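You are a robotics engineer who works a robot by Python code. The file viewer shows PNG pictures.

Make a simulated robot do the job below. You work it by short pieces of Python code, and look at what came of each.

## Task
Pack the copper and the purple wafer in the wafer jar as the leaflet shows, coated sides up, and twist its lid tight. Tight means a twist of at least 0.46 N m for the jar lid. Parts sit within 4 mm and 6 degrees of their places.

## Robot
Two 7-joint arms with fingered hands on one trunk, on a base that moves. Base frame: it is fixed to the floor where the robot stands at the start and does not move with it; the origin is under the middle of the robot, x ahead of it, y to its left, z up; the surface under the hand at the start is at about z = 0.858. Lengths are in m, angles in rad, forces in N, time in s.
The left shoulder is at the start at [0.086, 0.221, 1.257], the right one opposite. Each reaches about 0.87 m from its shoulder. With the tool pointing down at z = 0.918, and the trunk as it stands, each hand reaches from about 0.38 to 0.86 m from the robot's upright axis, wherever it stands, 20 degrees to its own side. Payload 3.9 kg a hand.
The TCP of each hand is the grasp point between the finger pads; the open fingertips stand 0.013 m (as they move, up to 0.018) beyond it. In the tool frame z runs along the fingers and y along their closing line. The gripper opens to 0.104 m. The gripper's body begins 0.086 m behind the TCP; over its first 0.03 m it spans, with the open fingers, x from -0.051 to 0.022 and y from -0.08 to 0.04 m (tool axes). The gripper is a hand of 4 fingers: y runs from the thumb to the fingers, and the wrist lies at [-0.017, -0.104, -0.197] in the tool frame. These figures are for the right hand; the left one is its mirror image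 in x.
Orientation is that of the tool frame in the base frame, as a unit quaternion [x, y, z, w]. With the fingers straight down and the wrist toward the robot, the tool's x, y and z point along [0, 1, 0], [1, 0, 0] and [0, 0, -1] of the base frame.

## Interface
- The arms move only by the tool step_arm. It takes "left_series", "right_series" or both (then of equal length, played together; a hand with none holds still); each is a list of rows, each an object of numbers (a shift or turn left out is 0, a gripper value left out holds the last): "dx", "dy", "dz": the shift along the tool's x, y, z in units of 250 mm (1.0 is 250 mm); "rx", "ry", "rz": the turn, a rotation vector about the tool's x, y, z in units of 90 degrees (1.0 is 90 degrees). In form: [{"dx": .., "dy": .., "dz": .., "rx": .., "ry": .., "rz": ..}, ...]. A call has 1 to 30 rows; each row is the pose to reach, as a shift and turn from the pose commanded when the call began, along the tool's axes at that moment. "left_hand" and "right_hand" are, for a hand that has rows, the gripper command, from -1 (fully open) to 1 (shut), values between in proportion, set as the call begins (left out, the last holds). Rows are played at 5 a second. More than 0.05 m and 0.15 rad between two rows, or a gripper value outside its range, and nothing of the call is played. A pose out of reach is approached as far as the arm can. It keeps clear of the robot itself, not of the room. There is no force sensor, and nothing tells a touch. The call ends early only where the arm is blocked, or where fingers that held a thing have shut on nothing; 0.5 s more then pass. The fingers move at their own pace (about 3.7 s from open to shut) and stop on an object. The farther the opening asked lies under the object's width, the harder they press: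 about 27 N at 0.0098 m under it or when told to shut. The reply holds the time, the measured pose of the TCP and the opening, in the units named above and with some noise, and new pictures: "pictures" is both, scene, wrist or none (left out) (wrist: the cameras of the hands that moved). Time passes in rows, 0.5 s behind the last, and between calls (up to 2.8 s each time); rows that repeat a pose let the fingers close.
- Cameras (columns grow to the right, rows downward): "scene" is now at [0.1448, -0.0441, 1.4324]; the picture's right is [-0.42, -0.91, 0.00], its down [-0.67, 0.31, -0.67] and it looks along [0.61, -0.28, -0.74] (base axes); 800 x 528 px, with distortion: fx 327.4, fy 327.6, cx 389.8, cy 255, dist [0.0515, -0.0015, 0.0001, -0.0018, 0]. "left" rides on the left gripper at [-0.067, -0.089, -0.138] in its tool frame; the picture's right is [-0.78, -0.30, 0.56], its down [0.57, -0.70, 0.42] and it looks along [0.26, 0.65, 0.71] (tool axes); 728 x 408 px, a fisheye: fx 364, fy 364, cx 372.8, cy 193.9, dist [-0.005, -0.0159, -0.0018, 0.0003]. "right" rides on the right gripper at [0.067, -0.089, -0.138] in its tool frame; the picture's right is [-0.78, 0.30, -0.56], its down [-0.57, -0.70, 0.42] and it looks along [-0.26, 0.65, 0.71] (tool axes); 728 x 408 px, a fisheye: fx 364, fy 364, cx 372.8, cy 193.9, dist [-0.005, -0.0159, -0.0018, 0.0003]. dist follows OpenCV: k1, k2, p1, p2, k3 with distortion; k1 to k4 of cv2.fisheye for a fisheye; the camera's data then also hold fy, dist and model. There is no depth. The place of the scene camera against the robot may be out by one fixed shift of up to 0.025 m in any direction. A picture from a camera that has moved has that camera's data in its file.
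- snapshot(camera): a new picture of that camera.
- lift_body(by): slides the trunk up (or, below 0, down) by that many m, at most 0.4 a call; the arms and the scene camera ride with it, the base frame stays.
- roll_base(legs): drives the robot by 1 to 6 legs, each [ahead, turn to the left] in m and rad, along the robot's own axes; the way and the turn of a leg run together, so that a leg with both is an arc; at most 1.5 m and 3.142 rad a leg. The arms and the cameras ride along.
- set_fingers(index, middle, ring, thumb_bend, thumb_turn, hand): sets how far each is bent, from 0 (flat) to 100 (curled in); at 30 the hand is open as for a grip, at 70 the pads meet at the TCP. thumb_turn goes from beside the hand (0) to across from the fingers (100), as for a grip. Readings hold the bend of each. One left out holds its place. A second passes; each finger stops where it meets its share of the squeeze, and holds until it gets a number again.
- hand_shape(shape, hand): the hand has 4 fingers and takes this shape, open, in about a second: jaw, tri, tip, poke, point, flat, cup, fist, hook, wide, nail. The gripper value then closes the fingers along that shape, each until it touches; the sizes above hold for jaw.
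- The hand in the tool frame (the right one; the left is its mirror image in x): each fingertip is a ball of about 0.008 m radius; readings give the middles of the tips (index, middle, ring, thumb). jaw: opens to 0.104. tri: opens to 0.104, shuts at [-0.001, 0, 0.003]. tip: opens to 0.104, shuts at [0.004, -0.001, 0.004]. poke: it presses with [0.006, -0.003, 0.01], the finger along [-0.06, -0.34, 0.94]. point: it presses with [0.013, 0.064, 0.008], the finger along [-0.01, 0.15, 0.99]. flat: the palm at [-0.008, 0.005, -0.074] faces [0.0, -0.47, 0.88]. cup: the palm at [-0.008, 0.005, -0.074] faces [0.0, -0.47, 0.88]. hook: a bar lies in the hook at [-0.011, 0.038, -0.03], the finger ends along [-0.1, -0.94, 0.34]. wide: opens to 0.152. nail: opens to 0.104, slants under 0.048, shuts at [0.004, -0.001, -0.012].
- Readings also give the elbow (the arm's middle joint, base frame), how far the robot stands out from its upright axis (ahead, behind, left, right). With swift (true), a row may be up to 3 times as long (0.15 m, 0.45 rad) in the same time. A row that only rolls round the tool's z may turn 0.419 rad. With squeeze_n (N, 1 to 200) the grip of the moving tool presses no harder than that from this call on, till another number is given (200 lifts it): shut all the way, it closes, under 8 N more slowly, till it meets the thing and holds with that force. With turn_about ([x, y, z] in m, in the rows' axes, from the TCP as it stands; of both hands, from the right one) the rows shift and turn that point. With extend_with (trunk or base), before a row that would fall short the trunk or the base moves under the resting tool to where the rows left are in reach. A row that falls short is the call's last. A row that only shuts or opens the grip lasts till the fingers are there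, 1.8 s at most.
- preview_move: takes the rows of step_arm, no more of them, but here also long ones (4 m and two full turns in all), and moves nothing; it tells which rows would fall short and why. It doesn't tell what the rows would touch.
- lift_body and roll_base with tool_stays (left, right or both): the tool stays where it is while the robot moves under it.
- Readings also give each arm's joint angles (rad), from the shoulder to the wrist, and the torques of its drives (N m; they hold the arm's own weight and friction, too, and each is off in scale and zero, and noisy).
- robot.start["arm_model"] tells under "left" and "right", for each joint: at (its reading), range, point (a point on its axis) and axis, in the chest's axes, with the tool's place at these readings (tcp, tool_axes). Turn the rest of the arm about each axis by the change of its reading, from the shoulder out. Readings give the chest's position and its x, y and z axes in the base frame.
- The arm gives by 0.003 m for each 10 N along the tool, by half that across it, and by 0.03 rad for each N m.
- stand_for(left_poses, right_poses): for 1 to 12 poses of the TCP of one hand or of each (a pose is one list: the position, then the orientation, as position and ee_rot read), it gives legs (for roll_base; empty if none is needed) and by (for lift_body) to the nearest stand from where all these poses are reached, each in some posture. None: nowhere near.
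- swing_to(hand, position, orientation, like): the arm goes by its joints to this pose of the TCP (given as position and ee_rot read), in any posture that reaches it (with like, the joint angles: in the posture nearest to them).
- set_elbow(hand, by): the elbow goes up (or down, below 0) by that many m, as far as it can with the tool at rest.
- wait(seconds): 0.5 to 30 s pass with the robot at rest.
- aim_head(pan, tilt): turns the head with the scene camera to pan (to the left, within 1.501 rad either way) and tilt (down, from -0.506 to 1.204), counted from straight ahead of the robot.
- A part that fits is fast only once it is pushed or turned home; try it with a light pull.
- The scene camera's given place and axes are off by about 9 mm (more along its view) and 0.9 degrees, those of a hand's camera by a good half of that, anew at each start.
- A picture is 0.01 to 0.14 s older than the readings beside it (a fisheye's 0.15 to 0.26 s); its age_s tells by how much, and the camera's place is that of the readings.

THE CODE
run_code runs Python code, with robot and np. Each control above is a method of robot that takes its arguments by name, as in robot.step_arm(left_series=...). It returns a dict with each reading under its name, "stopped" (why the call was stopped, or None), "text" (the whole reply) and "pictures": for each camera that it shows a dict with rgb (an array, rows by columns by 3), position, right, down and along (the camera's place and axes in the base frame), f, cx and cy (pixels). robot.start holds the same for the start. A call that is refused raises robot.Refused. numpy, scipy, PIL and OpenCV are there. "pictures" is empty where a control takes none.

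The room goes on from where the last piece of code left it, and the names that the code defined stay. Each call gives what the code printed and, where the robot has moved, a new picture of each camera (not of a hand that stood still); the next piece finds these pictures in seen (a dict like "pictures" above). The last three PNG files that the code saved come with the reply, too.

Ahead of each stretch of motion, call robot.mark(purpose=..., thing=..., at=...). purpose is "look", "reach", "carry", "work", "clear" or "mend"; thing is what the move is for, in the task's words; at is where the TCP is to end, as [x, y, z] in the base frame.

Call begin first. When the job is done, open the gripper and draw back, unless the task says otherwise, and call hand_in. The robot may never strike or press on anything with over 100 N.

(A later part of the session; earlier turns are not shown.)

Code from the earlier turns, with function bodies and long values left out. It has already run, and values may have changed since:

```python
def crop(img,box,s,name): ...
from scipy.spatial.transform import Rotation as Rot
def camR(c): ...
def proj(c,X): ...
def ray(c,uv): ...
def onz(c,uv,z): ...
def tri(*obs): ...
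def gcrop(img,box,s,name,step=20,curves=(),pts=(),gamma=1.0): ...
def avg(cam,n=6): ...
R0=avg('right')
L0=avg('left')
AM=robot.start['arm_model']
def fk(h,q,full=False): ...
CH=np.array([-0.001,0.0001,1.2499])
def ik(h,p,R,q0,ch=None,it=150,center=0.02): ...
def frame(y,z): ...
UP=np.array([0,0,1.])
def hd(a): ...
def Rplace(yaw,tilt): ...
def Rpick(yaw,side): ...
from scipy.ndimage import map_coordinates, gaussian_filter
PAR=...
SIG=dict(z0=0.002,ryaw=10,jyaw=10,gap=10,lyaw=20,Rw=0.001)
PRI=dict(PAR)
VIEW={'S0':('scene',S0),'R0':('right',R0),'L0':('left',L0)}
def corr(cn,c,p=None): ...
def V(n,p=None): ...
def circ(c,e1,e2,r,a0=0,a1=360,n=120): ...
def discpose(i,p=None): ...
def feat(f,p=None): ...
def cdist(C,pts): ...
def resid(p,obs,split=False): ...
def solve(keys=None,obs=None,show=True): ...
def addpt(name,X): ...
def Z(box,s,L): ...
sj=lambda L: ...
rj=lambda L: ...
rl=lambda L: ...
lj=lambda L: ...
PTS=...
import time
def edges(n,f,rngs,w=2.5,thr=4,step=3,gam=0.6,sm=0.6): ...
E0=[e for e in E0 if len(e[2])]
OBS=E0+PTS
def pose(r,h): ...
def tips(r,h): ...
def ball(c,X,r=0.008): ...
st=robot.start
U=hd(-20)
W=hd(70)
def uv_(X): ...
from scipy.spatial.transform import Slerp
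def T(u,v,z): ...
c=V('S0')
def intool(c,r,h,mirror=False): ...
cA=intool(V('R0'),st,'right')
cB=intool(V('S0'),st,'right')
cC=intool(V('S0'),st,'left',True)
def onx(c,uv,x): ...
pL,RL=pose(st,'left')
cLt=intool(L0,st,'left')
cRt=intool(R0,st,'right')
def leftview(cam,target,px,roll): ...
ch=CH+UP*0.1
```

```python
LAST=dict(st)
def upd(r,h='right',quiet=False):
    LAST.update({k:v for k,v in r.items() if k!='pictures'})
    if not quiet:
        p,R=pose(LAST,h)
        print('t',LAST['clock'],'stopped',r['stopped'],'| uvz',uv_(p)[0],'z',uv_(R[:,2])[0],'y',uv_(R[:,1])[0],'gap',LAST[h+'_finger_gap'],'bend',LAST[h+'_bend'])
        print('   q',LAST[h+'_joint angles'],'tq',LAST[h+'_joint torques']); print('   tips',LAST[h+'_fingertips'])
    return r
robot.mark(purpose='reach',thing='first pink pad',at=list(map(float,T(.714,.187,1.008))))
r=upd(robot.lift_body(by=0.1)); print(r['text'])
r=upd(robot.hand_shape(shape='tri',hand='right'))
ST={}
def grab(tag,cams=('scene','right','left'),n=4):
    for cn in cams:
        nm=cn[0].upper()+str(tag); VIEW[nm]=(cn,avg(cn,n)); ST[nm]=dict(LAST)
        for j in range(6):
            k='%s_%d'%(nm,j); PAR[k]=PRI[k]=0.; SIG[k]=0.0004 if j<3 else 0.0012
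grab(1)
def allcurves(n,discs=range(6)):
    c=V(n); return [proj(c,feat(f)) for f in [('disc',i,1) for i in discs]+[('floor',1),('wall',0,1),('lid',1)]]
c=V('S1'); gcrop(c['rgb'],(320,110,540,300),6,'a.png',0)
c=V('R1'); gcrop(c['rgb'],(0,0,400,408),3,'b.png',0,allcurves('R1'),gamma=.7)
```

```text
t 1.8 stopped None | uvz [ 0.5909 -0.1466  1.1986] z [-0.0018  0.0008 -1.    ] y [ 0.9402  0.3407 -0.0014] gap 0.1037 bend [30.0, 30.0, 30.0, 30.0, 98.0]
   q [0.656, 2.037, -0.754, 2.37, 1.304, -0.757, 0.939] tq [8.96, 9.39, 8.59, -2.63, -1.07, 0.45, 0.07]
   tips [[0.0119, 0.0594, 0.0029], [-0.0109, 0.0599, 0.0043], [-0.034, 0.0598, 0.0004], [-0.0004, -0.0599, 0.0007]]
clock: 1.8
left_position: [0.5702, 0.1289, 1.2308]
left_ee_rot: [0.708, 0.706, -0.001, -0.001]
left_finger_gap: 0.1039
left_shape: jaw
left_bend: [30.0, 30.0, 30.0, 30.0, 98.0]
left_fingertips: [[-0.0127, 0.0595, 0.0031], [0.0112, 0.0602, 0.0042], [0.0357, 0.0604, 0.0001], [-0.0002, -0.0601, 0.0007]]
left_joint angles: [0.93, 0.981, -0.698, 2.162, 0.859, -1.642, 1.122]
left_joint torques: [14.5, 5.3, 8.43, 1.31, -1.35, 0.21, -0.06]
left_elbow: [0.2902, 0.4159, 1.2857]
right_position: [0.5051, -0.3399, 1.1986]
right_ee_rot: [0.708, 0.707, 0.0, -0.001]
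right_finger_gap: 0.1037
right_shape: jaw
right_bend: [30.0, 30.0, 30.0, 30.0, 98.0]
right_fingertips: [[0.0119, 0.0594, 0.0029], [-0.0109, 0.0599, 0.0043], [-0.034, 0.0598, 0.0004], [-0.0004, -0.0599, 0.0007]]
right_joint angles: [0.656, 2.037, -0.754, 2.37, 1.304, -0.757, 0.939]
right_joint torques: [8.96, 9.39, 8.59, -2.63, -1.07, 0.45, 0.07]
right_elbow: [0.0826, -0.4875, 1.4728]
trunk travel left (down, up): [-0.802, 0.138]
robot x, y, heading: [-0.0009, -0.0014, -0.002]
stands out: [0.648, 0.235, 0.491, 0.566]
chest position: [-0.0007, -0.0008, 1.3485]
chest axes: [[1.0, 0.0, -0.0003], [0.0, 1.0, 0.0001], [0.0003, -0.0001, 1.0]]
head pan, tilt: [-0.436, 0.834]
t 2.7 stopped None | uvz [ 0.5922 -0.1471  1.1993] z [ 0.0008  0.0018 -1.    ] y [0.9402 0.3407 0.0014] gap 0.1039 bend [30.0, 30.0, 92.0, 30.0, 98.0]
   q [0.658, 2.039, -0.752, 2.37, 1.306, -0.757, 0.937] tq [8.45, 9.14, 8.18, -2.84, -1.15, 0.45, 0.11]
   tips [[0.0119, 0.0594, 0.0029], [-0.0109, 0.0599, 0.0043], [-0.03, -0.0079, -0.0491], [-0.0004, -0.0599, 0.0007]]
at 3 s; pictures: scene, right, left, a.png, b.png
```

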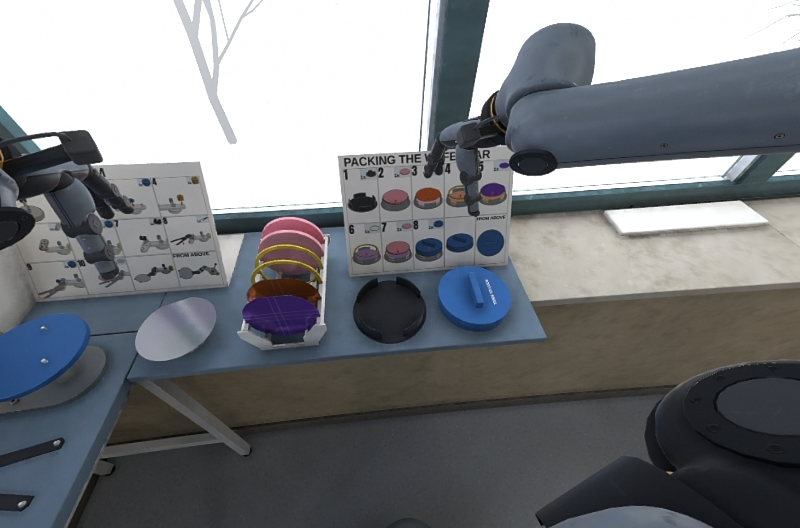

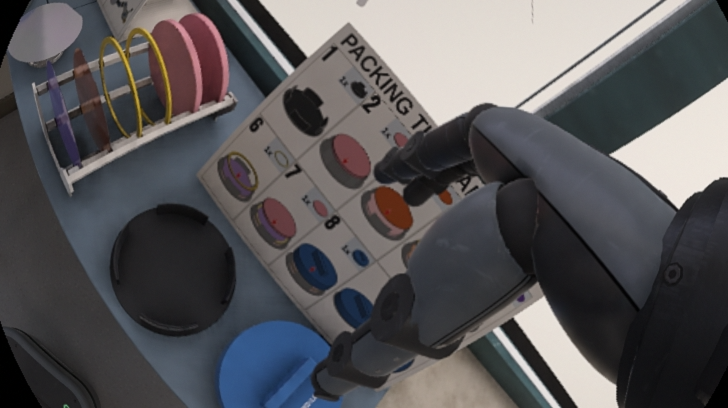

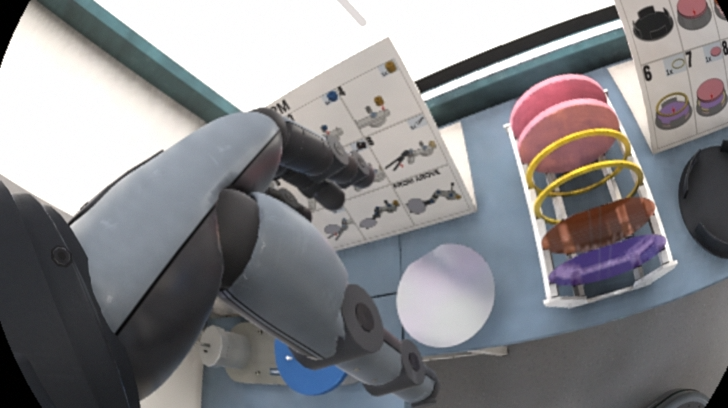

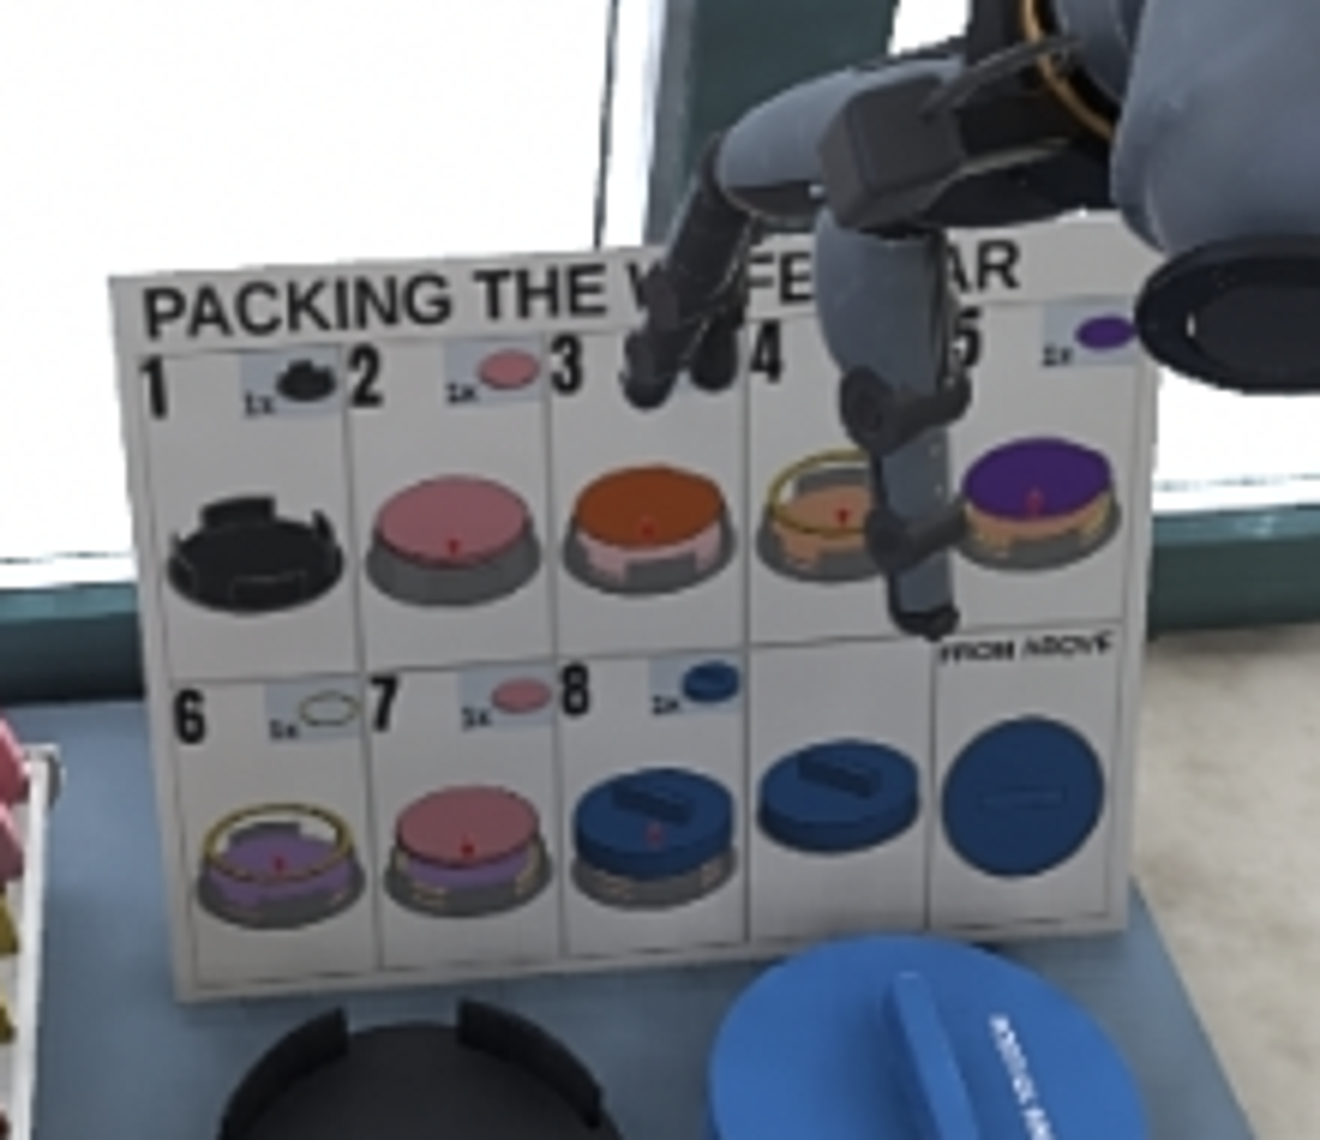

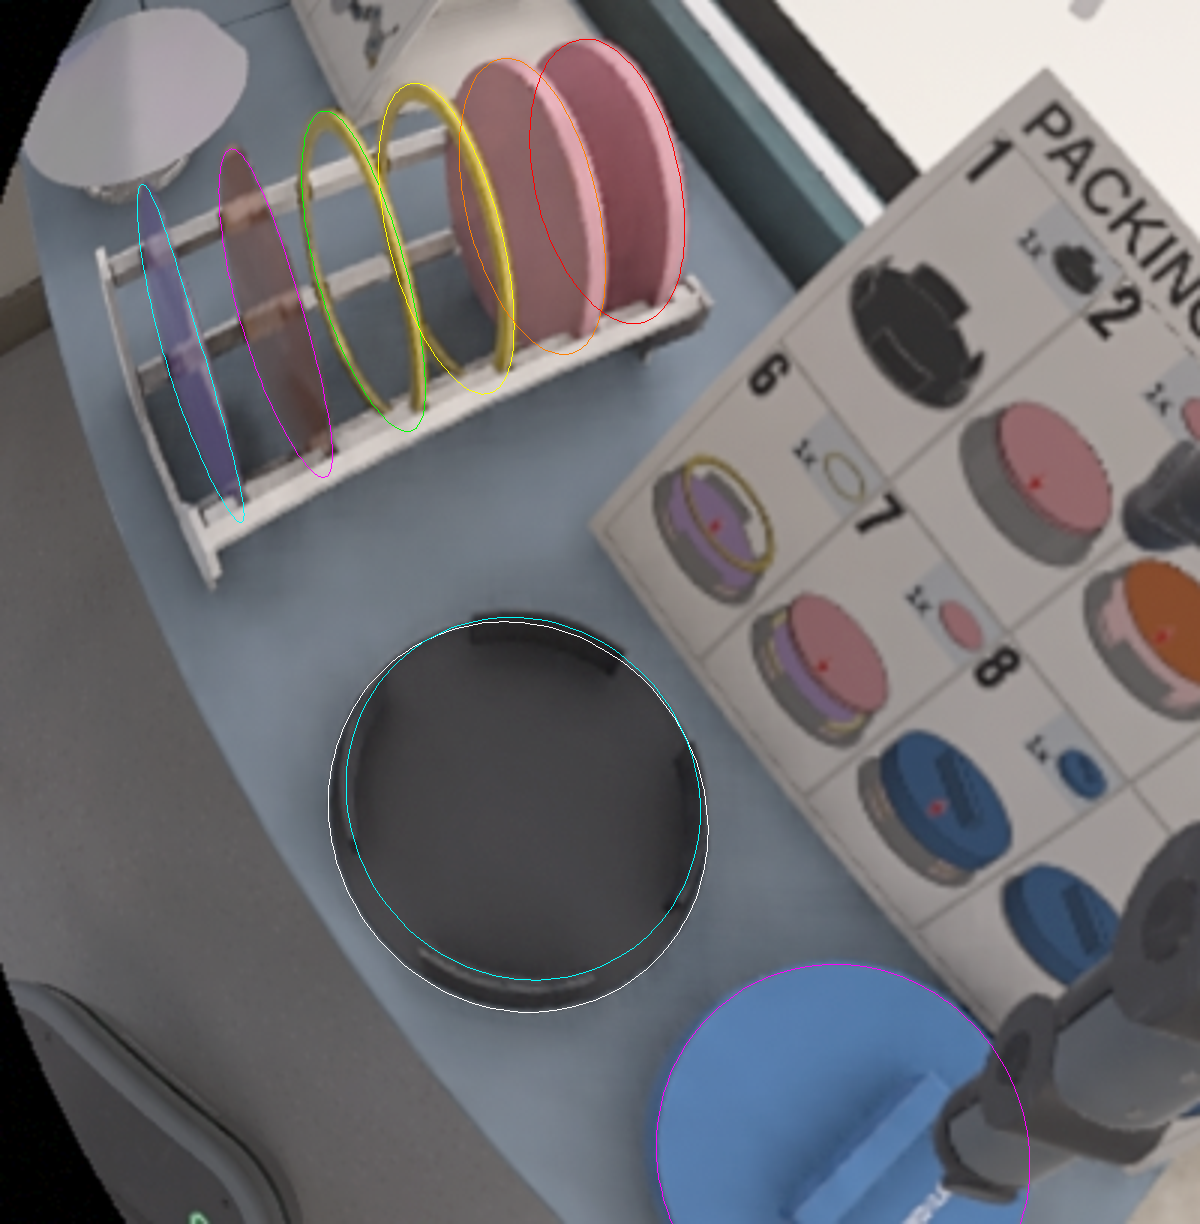

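```python
from scipy.ndimage import gaussian_filter1d
def dense(keys,blend=0.0,vs=0.04,ws=0.135):
    # piecewise path through keys, corners rounded over about `blend` rows; returns positions, quats and length in rows
    Ps=[];Qs=[]
    for (p0,R0_),(p1,R1_) in zip(keys[:-1],keys[1:]):
        rr=Rot.from_matrix([R0_,R1_]); L=max(np.linalg.norm(p1-p0)/vs,(rr[1]*rr[0].inv()).magnitude()/ws,0.05)
        s=np.linspace(0,1,int(L*40)+2)[:-1]; Ps.append(p0+np.outer(s,p1-p0)); Qs.append(Slerp([0,1],rr)(s).as_quat())
    Ps=np.vstack(Ps+[keys[-1][0][None]]); Qs=np.vstack(Qs+[Rot.from_matrix(keys[-1][1]).as_quat()[None]])
    for i in range(1,len(Qs)):
        if Qs[i]@Qs[i-1]<0: Qs[i]*=-1
    if blend:
        k=int(blend*40*4); A=np.pad(np.c_[Ps,Qs],((k,k),(0,0)),mode='edge'); A=gaussian_filter1d(A,blend*40,axis=0,mode='nearest'); Ps=A[:,:3]; Qs=A[:,3:]/np.linalg.norm(A[:,3:],axis=1)[:,None]
    RR=Rot.from_quat(Qs); d=np.maximum(np.linalg.norm(np.diff(Ps,axis=0),axis=1)/vs,(RR[1:]*RR[:-1].inv()).magnitude()/ws)+1e-9
    return Ps,Qs,np.r_[0,np.cumsum(d)]
def path(keys,blend=0.5,vs=0.04,ws=0.135,n=None,ein=(.3,.65),eout=(.65,.3)):
    Ps,Qs,S=dense(keys,blend if len(keys)>2 else 0,vs,ws); L=S[-1]
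    m=max(0,int(np.ceil(L-sum(ein)-sum(eout)))) if n is None else n-len(ein)-len(eout)
    w=np.array(list(ein)+[1.]*m+list(eout)) 
    if not len(w): w=np.array([1.])
    s=np.cumsum(w)/w.sum()*L
    A=np.c_[Ps,Qs]; B=np.stack([np.interp(s,S,A[:,j]) for j in range(7)],1)
    return [(b[:3],Rot.from_quat(b[3:]).as_matrix()) for b in B]
def rows(start,poses):
    p0,R0_=start; out=[]
    for p,R in poses:
        d=R0_.T@(p-p0)/0.25; r=Rot.from_matrix(R0_.T@R).as_rotvec()/(np.pi/2)
        out.append(dict(zip(('dx','dy','dz','rx','ry','rz'),map(float,np.r_[d,r]))))
    return out
CMD={h:pose(LAST,h) for h in ('left','right')}
CMD['right']=(np.array([0.5053,-0.3399,1.1992]),pose(st,'right')[1])
def gv(w): return float(1-2*w/0.104)
def play(right=None,left=None,**kw):
    a={}
    if right: a['right_series']=rows(CMD['right'],right)
    if left: a['left_series']=rows(CMD['left'],left)
    r=robot.step_arm(**a,**kw)
    for h,ps in (('left',left),('right',right)):
        if ps:
            CMD[h]=ps[-1]; upd(r,h); p,R=pose(r,h)
            print('   rows',len(ps),'err mm',(uv_(p-ps[-1][0])[0]*1000).round(1),'deg',np.degrees(uv_(Rot.from_matrix(R@ps[-1][1].T).as_rotvec())[0]).round(2))
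    if r['stopped']: print(r['text'])
    return r
def prev(right=None,left=None):
    a={}
    if right: a['right_series']=rows(CMD['right'],right)
    if left: a['left_series']=rows(CMD['left'],left)
    r=robot.preview_move(**a); print(r['text']); return r
pLk,RLk=leftview(T(.35,.29,.985),T(.53,-.037,.89),(565,200),-82)
print(uv_(pLk),uv_(pLk+RLk@[0,0.075,0.01]))
pl=path([CMD['left'],(T(.39,.24,1.05),Slerp([0,1],Rot.from_matrix([CMD['left'][1],RLk]))(0.5).as_matrix()),(pLk,RLk)],blend=1.5)
pr=path([CMD['right'],(T(.70,.16,1.10),Rpick(-18,0)),(T(.714,.187,1.055),Rpick(-20,0))],blend=1.0,n=len(pl))
pv=prev(pr,pl); print(pv.keys())
```

```text
[[0.3927 0.1725 0.8591]] [[0.4545 0.1732 0.8154]]
every row is in reach
left fingertips at the last pose, as now bent (base frame): [[0.482, 0.013, 0.836], [0.471, 0.018, 0.817], [0.459, 0.029, 0.798], [0.379, 0.035, 0.893]]
right fingertips at the last pose, as now bent (base frame): [[0.794, -0.077, 1.052], [0.787, -0.099, 1.051], [0.717, -0.094, 1.104], [0.678, -0.048, 1.054]]
dict_keys(['stopped', 'text', 'every row is in reach', 'left fingertips at the last pose, as now bent (base frame)', 'right fingertips at the last pose, as now bent (base frame)', 'pictures'])
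at 3 s; pictures: scene
```

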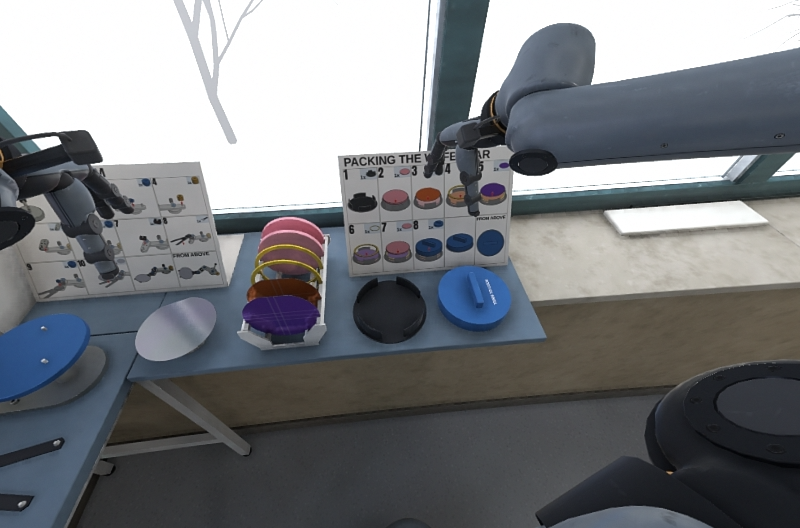

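```python
HP=np.array([[0,0,0],[0,.07,0],[0,-.07,0],[-.015,0,-.09],[-.017,-.104,-.197],[.067,-.089,-.138],[-.017,-.137,-.241]])
dm=[]
for (p,R),(p2,R2) in zip(pr,pl):
    A=p+HP@R.T; B=p2+(HP*[-1,1,1])@R2.T; dm.append(np.linalg.norm(A[:,None]-B[None],axis=2).min())
    print(uv_(B[1])[0].round(3),round(dm[-1],3))
assert min(dm)>0.15
r=play(pr,pl,right_hand=gv(0.028),squeeze_n=8)
print(r['left_elbow'],r['right_elbow'],r['chest position'])
grab(2)
c=V('R2'); gcrop(c['rgb'],(100,80,480,408),3.5,'a.png',0,allcurves('R2')[:6]+[ball(c,t) for t in tips(LAST,'right')],gamma=.7)
c=V('L2'); gcrop(c['rgb'],(420,0,728,408),3,'b.png',0,allcurves('L2'),gamma=.7)
c=V('S2'); gcrop(c['rgb'],(210,130,400,360),5,'c.png',0,allcurves('S2')+[ball(c,t) for t in tips(LAST,'right')],gamma=.7)
```

```text
[0.552 0.336 1.22 ] 0.334
[0.539 0.328 1.196] 0.317
[0.521 0.315 1.16 ] 0.295
[0.502 0.302 1.123] 0.279
[0.485 0.288 1.086] 0.27
[0.47  0.273 1.048] 0.268
[0.459 0.259 1.01 ] 0.271
[0.454 0.244 0.971] 0.277
[0.451 0.229 0.932] 0.274
[0.451 0.213 0.894] 0.281
[0.45  0.198 0.856] 0.293
[0.45  0.187 0.831] 0.301
[0.45  0.182 0.82 ] 0.305
t 5.9 stopped None | uvz [0.3929 0.1724 0.8598] z [ 0.0589 -0.9855 -0.1594] y [ 0.8191  0.139  -0.5565] gap 0.1039 bend [30.0, 30.0, 30.0, 30.0, 98.0]
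   q [0.049, 0.59, -0.641, 1.618, 1.63, -0.667, 0.604] tq [7.05, 2.34, 4.11, 6.78, -0.05, 0.03, -0.16]
   tips [[-0.0127, 0.0595, 0.0031], [0.0112, 0.0602, 0.0042], [0.0357, 0.0604, 0.0001], [-0.0002, -0.0601, 0.0007]]
   rows 13 err mm [ 0.2 -0.1  0.7] deg [-0.11 -0.27 -0.12]
t 5.9 stopped None | uvz [0.7109 0.1886 1.0544] z [-0.0056 -0.001  -1.    ] y [ 1.      0.0009 -0.0056] gap 0.0288 bend [59.0, 59.0, 95.0, 59.0, 100.0]
   q [1.166, 0.464, -1.196, 1.18, 0.632, -1.279, 1.396] tq [20.12, 4.88, 8.22, 2.69, -1.54, 0.24, 0.15]
   tips [[0.0092, 0.0218, 0.0042], [-0.0109, 0.0222, 0.0038], [-0.0296, -0.007, -0.0536], [0.0, -0.023, 0.0033]]
   rows 13 err mm [-3.1  1.6 -0.6] deg [-0.06  0.32  0.05]
[0.1066, 0.3713, 1.1016] [0.3606, -0.2701, 1.2686] [-0.0009, -0.0005, 1.349]
at 6 s; pictures: scene, right, left, a.png, b.png, c.png
```

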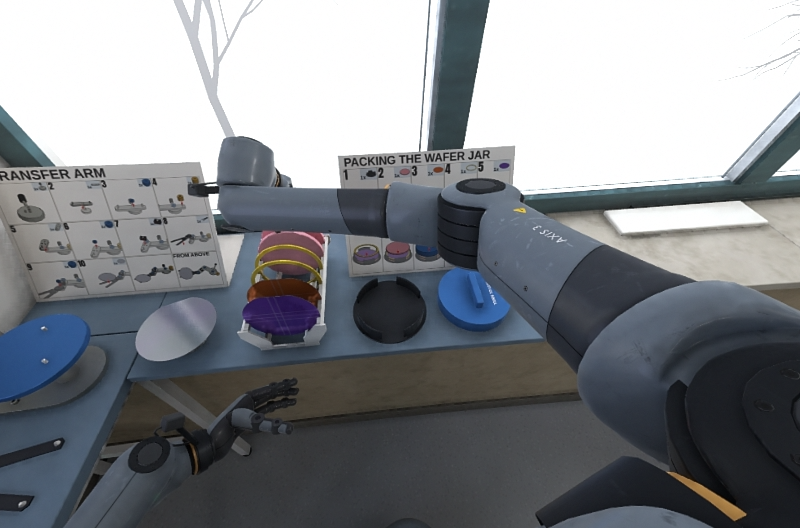

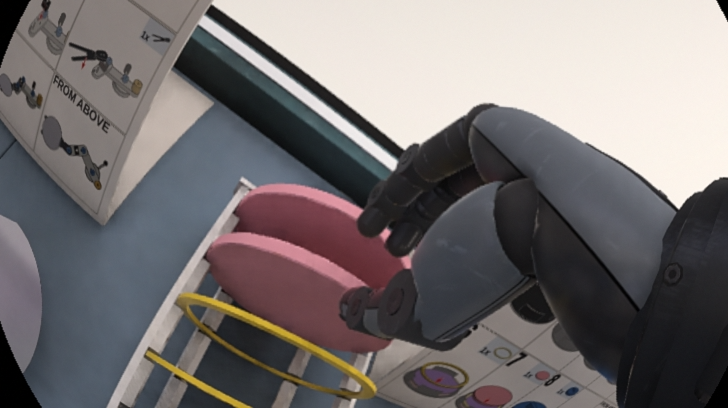

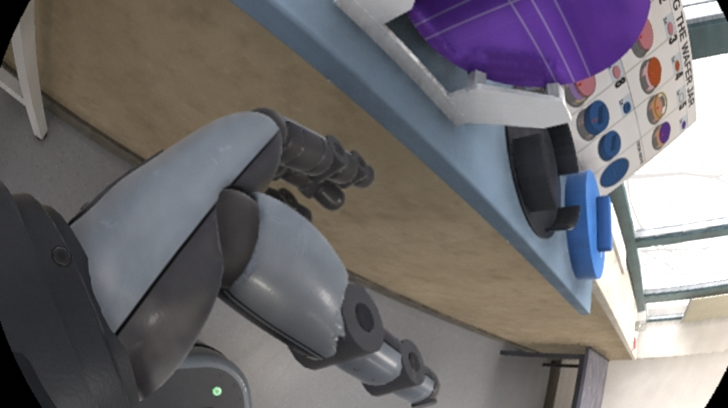

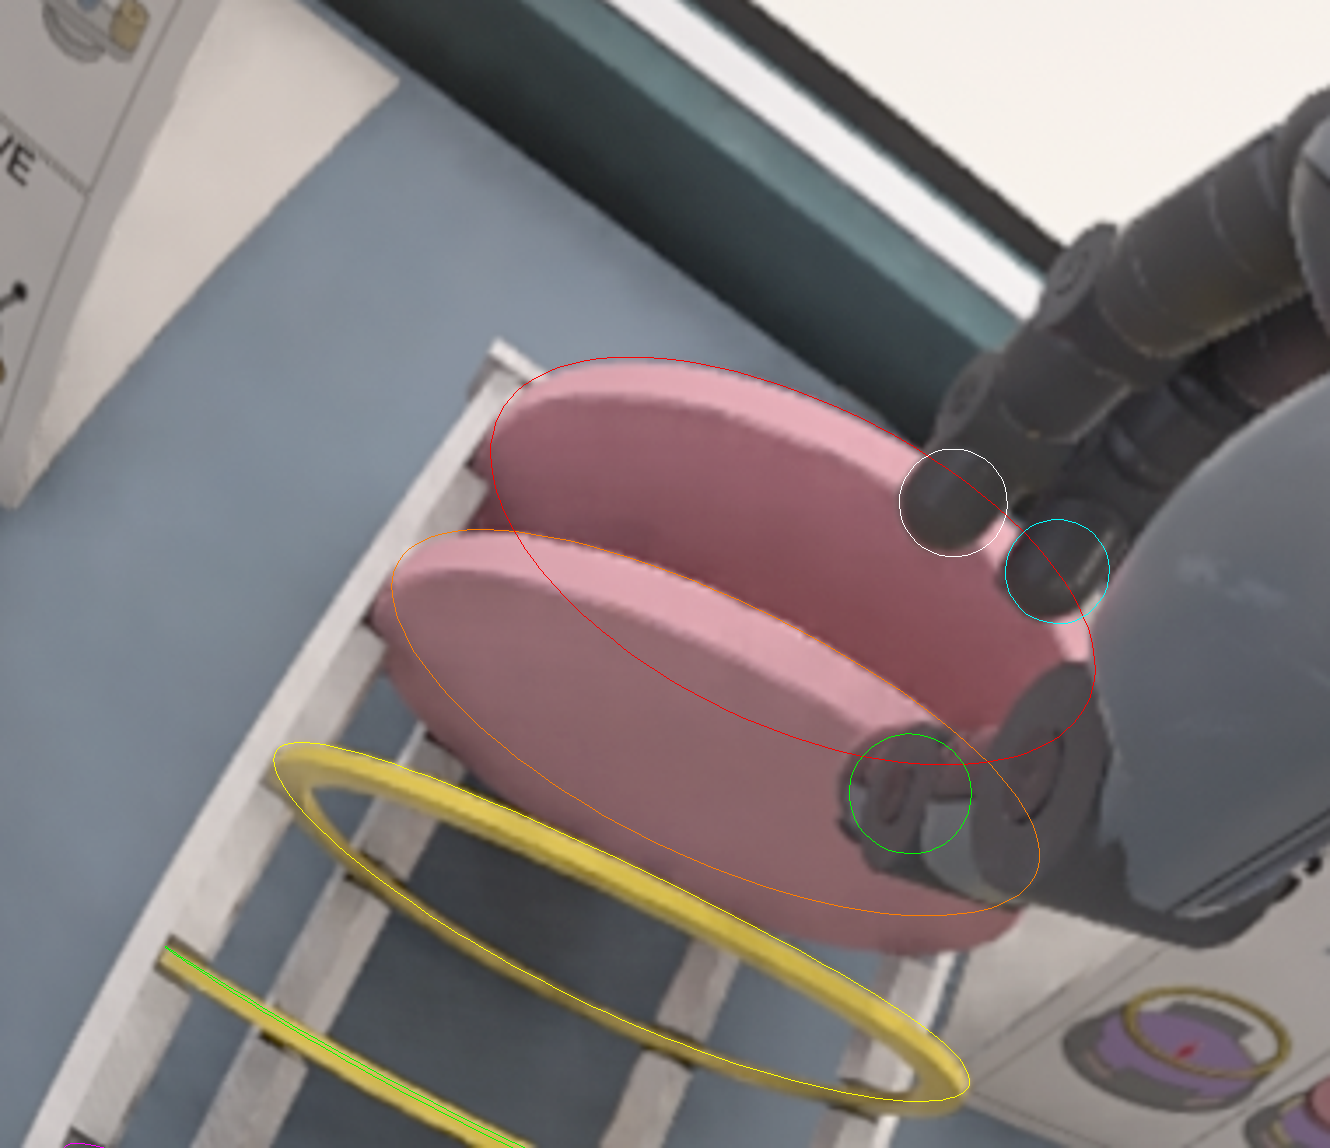

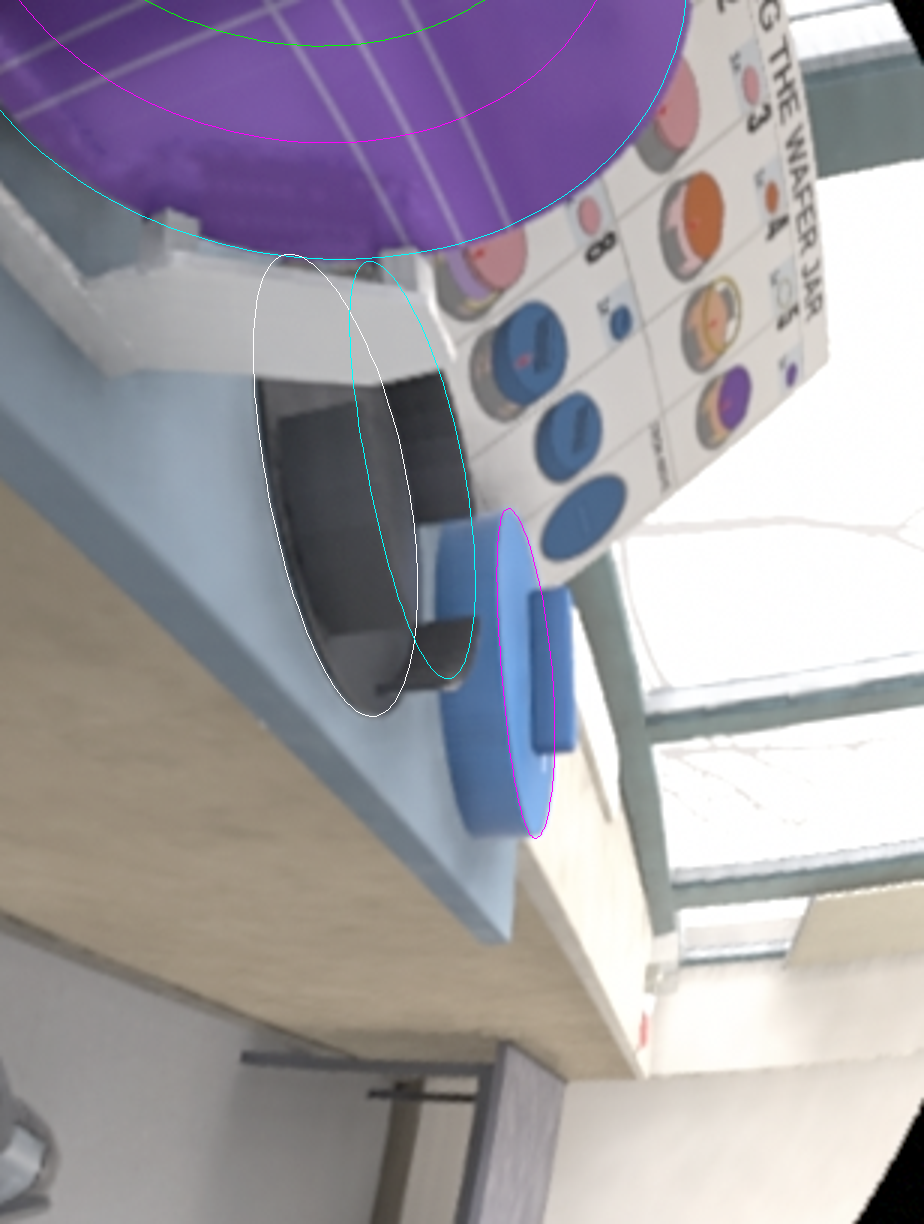

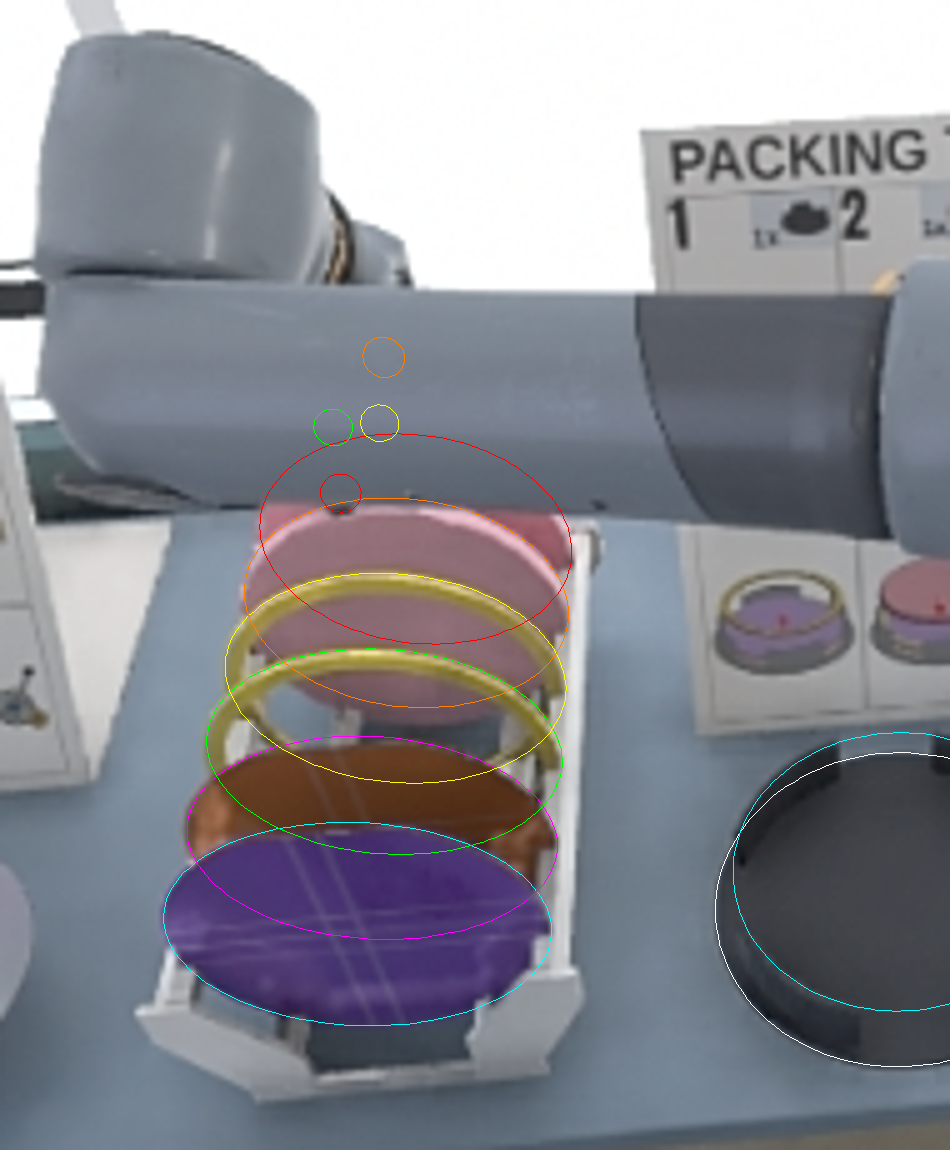

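```python
def toolfromcam(c,h='right'):
    ct=cRt if h=='right' else cLt
    R=camR(c).T@camR(ct); return c['position']-R@ct['position'],R
print(cRt['position'],intool(VIEW['R1'][1],ST['R1'],'right')['position'],intool(VIEW['R2'][1],ST['R2'],'right')['position'])
old=VIEW['R2'][1]
grab(2)
for c in (old,VIEW['R2'][1],seen['right']):
    p,R=toolfromcam(c); print(uv_(p),uv_(R[:,2]),c['age_s'],np.abs(c['rgb'].astype(float)-old['rgb']).mean())
E1=[]
for i in (4,5):
    E1+=[edges('R2',('disc',i,1),[(5,75)],w=3),edges('R2',('disc',i,-1),[(8,75)],w=4),edges('R1',('disc',i,1),[(-80,50)],step=6,w=2),edges('R1',('disc',i,-1),[(-80,30)],step=6,w=2.5),edges('L1',('disc',i,1),[(-55,60)],step=6,w=1.5)]
E1+=[edges('R2',('disc',4,-1),[(110,140),(-125,-85)],w=3),edges('R2',('disc',3,1),[(-60,80)],w=3),edges('R2',('disc',3,-1,1),[(-60,80)],w=4),edges('R2',('disc',3,-1),[(110,140),(165,195),(220,250)],w=3),edges('R2',('disc',3,1,1),[(110,140),(165,195),(220,250)],w=3)]
for i in (2,3): E1+=[edges('R1',('disc',i,1),[(-80,70)],step=6,w=2),edges('L1',('disc',i,1),[(-55,60)],step=6,w=1.5)]
for i in (0,1): E1+=[edges('R1',('disc',i,1),[(-85,-22),(22,230)],step=6,w=2),edges('L1',('disc',i,1),[(-90,-22),(22,90)],step=6,w=2)]
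E1+=[edges('L2',('disc',0,1),[(-85,-25),(-135,-110),(-178,-158)],w=3),edges('L2',('lid',1),[(-80,-20),(10,200)],step=8,w=2),edges('L2',('floor',0),[(100,200)],step=5,w=2),
 edges('R1',('floor',1),[(-12,12),(78,102),(165,282)],step=5,w=2),edges('R1',('lid',1),[(25,200)],step=6,w=2),edges('L1',('floor',1),[(-5,12),(70,170)],step=6,w=2),
 edges('S1',('floor',1),[(-5,14),(75,105),(-105,-65)],step=6,w=2),edges('S1',('floor',0),[(110,250)],step=6,w=2),edges('S1',('lid',1),[(-110,80),(120,230)],step=8,w=2),edges('S1',('disc',0,1),[(-85,-22),(22,85),(110,140),(170,200)],step=6,w=2),edges('S1',('disc',5,1),[(-70,50)],step=6,w=1.5)]
E1=[e for e in E1 if len(e[2])]
l2=lambda L:Z((420,0),3,L)
PTS+=[('L2',('wc',2,-1,1,0),l2([327,636]),1.),('L2',('wc',1,1,1,0),l2([279,419]),1.),('L2',('wc',3,-1,0,1),l2([479,616]),1.),('L2',('wc',2,1,1,0),l2([376,694]),1.)]
E0=[e for e in E0 if not(e[0]=='R0' and len(e[1])==4)]
OBS=E0+E1+PTS; t=time.time(); solve([k for k in PAR if not k.startswith('S2_')]); print(time.time()-t)
for o,r in zip(OBS,resid(PAR,OBS,True)): 
    if np.sqrt((r**2).mean())>0.6: print(o[0],o[1],len(r),r.mean().round(2),r.std().round(2))
def summary():
    print('jar',uv_([PAR['jx'],PAR['jy'],0]),'lid',uv_([PAR['lx'],PAR['ly'],0])); print('disc tops\n',uv_([discpose(i)[0]+discpose(i)[2]*[PAR['Rw'],PAR['Rr'],PAR['Rp']][i//2] for i in range(6)]))
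summary()
c=V('R2'); gcrop(c['rgb'],(120,160,420,408),4,'a.png',0,[proj(c,feat(o[1])) for o in OBS if o[0]=='R2'],gamma=.7)
ct=intool(c,LAST,'right')
print('PIP',onx(ct,Z((100,80),3.5,[1067,272]),0.019),'DIP',onx(ct,Z((100,80),3.5,[962,398]),0.017))
```

```text
[ 0.0681 -0.0888 -0.1366] [ 0.0693 -0.0886 -0.1386] [ 0.0671 -0.0879 -0.1375]
[[0.7119 0.1875 1.0553]] [[-0.0043 -0.0008 -1.    ]] 0.173 0.0
[[0.7119 0.1875 1.0553]] [[-0.0043 -0.0008 -1.    ]] 0.173 4.690540158371041
[[0.7119 0.1875 1.0553]] [[-0.0043 -0.0008 -1.    ]] 0.173 0.6908139858507506
cost 159.4 n 1656
z0 0.8587(0.0006); rx 0.5693(0.0022); ry -0.0076(0.0014); ryaw -20.2570(0.1211); pitch 0.0441(0.0002); Rw 0.0749(0.0003); Rp 0.0746(0.0004); Rr 0.0750(0.0004); Rri 0.0657(0.0004); tp 0.0095(0.0002); tr 0.0020(0.0002); jx 0.5382(0.0021); jy -0.2354(0.0011); Rf 0.0875(0.0003); tf 0.0029(0.0006); Ri 0.0769(0.0005); tw 0.0024(0.0007); hw 0.0321(0.0009); jyaw -20.2879(0.2597); gap 18.1763(0.2250); lx 0.4755(0.0022); ly -0.4277(0.0011); Rl 0.0844(0.0004); hl 0.0315(0.0008); lyaw -20.3435(1.2484); bl 0.0429(0.0011); bw 0.0075(0.0009); bh 0.0225(0.0016); dz0 0.9460(0.0007); du0 0.0000(0.0004); dv0 -0.0001(0.0003); ln0 0.6723(0.2094); dz1 0.9447(0.0010); du1 -0.0003(0.0003); dv1 -0.0003(0.0003); ln1 -0.2229(0.2550); dz2 0.9473(0.0010); du2 0.0001(0.0003); dv2 -0.0000(0.0003); ln2 -1.0195(0.3304); dz3 0.9458(0.0009); du3 0.0003(0.0003); dv3 0.0002(0.0003); ln3 -0.1682(0.1994); dz4 0.9458(0.0010); du4 0.0001(0.0004); dv4 0.0001(0.0003); ln4 0.2544(0.2733); dz5 0.9463(0.0012); du5 -0.0002(0.0004); dv5 0.0002(0.0003); ln5 -0.1221(0.5587); scene0 0.0079(0.0029); scene1 0.0009(0.0027); scene2 0.0059(0.0029); scene3 0.0045(0.0034); scene4 0.0031(0.0040); scene5 0.0141(0.0020); right0 -0.0008(0.0011); right1 -0.0005(0.0014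); right2 -0.0022(0.0022); right3 -0.0017(0.0026); right4 0.0021(0.0028); right5 -0.0019(0.0018); left0 -0.0042(0.0013); left1 -0.0021(0.0021); left2 -0.0002(0.0018); left3 -0.0060(0.0023); left4 0.0072(0.0028); left5 -0.0019(0.0025)
16.890137195587158
S0 ('disc', 2, 1) 2 -0.72 0.8
S0 ('disc', 3, 1) 9 -0.98 0.71
R0 ('disc', 2, -1) 8 0.29 1.16
L0 ('disc', 0, 1) 45 -0.06 0.69
R0 ('disc', 1, 1) 14 0.16 0.66
L0 ('floor', 1) 15 0.26 0.65
R2 ('disc', 4, -1) 22 0.24 0.72
R2 ('disc', 5, 1) 24 -0.07 0.76
R2 ('disc', 4, -1) 21 -0.01 0.65
R2 ('disc', 3, -1, 1) 45 0.23 1.97
R2 ('disc', 3, -1) 16 -0.08 0.91
R2 ('disc', 3, 1, 1) 33 -0.06 0.85
R1 ('disc', 2, 1) 20 -0.34 1.08
L1 ('disc', 2, 1) 5 -1.11 0.91
R1 ('disc', 3, 1) 24 0.03 0.84
L1 ('disc', 3, 1) 5 -0.52 1.06
R1 ('disc', 0, 1) 38 0.2 0.66
S0 ('wc', 1, -1, 0, 0) 2 0.05 0.62
L2 ('wc', 1, 1, 1, 0) 2 -0.24 0.63
jar [[ 0.5862 -0.0371  0.    ]] lid [[ 0.5931 -0.2392  0.    ]]
disc tops
 [[0.5385 0.1874 1.0208]
 [0.5811 0.1871 1.0195]
 [0.6245 0.1871 1.0223]
 [0.6699 0.1871 1.0208]
 [0.7143 0.1869 1.0204]
 [0.7576 0.1867 1.0209]]
PIP [[ 0.019   0.0447 -0.0271]] DIP [[ 0.017   0.0357 -0.0025]]
at 6 s; pictures: a.png
```

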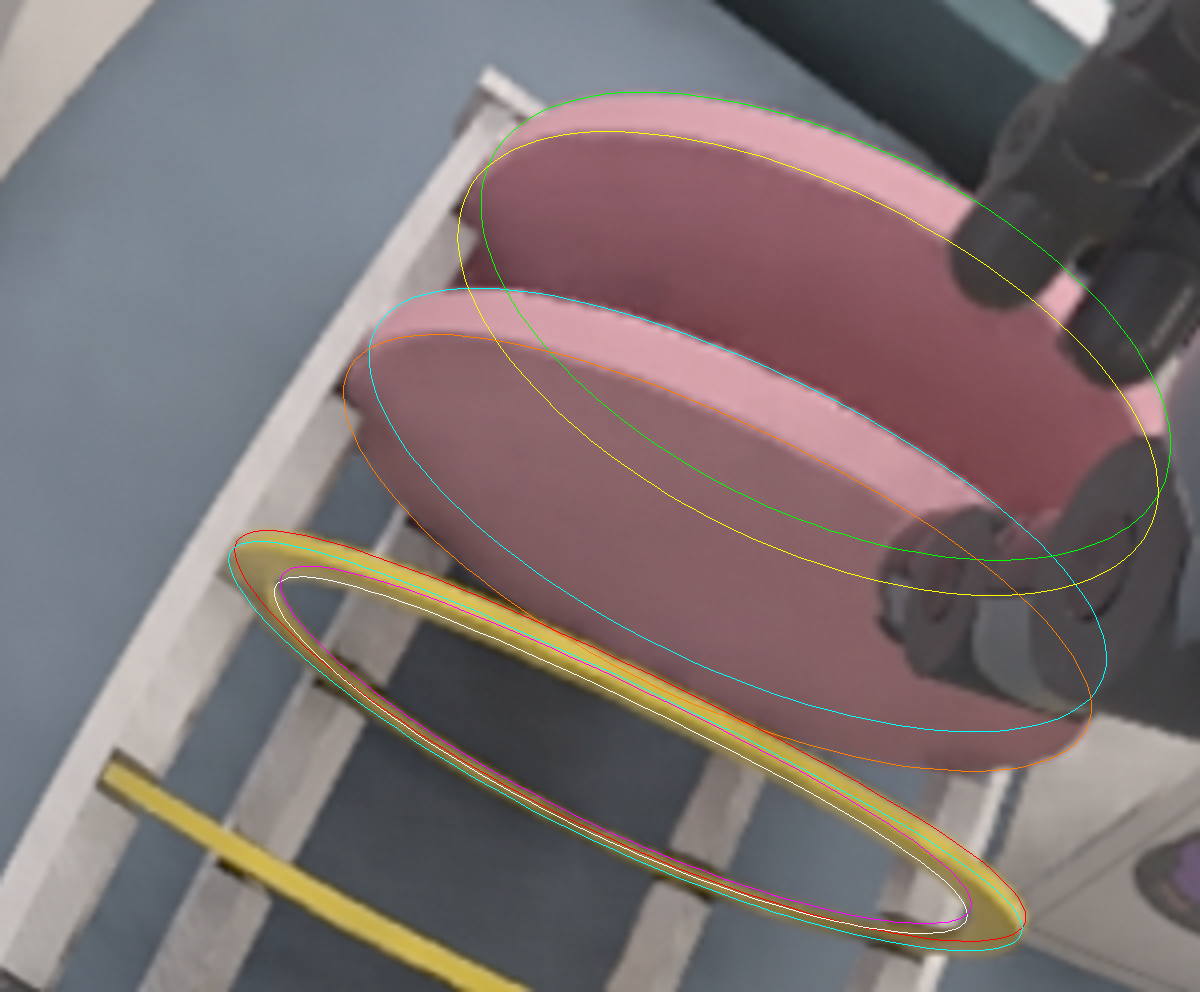

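```python
cRt=dict(cRt); cRt['position']=np.array([0.0672,-0.0888,-0.1377])
cLt=dict(cLt); cLt['position']=np.array([-0.0672,-0.0888,-0.1377])
TL=np.array(AM['left']['tool_axes']).T
for k in ('right','down','along'):
    cLt[k]=L0[k]@TL; cRt[k]=cLt[k]*np.array([-1,1,1])*(-1 if k=='right' else 1)
def meas(h='right'):
    c=robot.snapshot(camera=h)['pictures'][h]; p,R=toolfromcam(c,h); p2,_=pose(LAST,h)
    return 0.6*p+0.4*p2,R
def anchor(h='right'):
    p,R=meas(h); print('anchor',uv_(p)[0],'shift mm',(uv_(p-CMD[h][0])[0]*1000).round(1),'deg',np.degrees(uv_(Rot.from_matrix(R@CMD[h][1].T).as_rotvec())[0]).round(2)); CMD[h]=(p,CMD[h][1])
anchor()
RP=Rpick(-20.2,0)
r=play(path([CMD['right'],(T(.7143,.1878,1.0168),RP)],vs=0.02))
anchor()
assert abs(uv_(CMD['right'][0])[0,0]-.7143)<0.002
r=play([CMD['right']]*2,right_hand=1.0,squeeze_n=8)
anchor()
grab(3,('right',))
c=V('R3'); gcrop(c['rgb'],(120,120,460,380),4,'a.png',0,[proj(c,feat(('disc',4,s))) for s in (-1,1)]+[ball(c,t) for t in tips(LAST,'right')],gamma=.7)
```

```text
anchor [0.7114 0.1887 1.0542] shift mm [-2.6  1.7 -0.8] deg [0.07 0.29 0.01]
t 7.1 stopped None | uvz [0.7152 0.1868 1.019 ] z [ 0.0023  0.0033 -1.    ] y [ 1.     -0.0008  0.0023] gap 0.0286 bend [59.0, 60.0, 95.0, 59.0, 100.0]
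   q [1.129, 0.421, -1.223, 1.096, 0.593, -1.206, 1.408] tq [18.37, 3.85, 6.62, 2.09, -1.11, 0.22, 0.17]
   tips [[0.0092, 0.0218, 0.0042], [-0.0106, 0.0206, 0.003], [-0.0296, -0.007, -0.0536], [0.0, -0.023, 0.0033]]
   rows 4 err mm [ 0.9 -1.   2.2] deg [ 0.19 -0.13  0.16]
anchor [0.7154 0.1875 1.0191] shift mm [ 1.1 -0.3  2.3] deg [ 0.16 -0.11  0.17]
t 9.2 stopped None | uvz [0.7157 0.1867 1.017 ] z [-0.0039 -0.0021 -1.    ] y [ 1.      0.0009 -0.0039] gap 0.0051 bend [70.0, 69.0, 100.0, 66.0, 100.0]
   q [1.129, 0.421, -1.223, 1.094, 0.597, -1.204, 1.405] tq [20.37, 4.28, 7.58, 2.38, -1.32, 0.14, 0.14]
   tips [[0.0074, 0.0094, 0.0036], [-0.0109, 0.0083, 0.0044], [-0.0305, -0.0073, -0.062], [0.0, -0.014, 0.0034]]
   rows 2 err mm [ 0.3 -0.8 -2.1] deg [-0.12  0.23  0.25]
anchor [0.7162 0.1878 1.0168] shift mm [ 0.8  0.3 -2.2] deg [0.23 0.29 0.3 ]
at 9 s; pictures: scene, right, a.png
```

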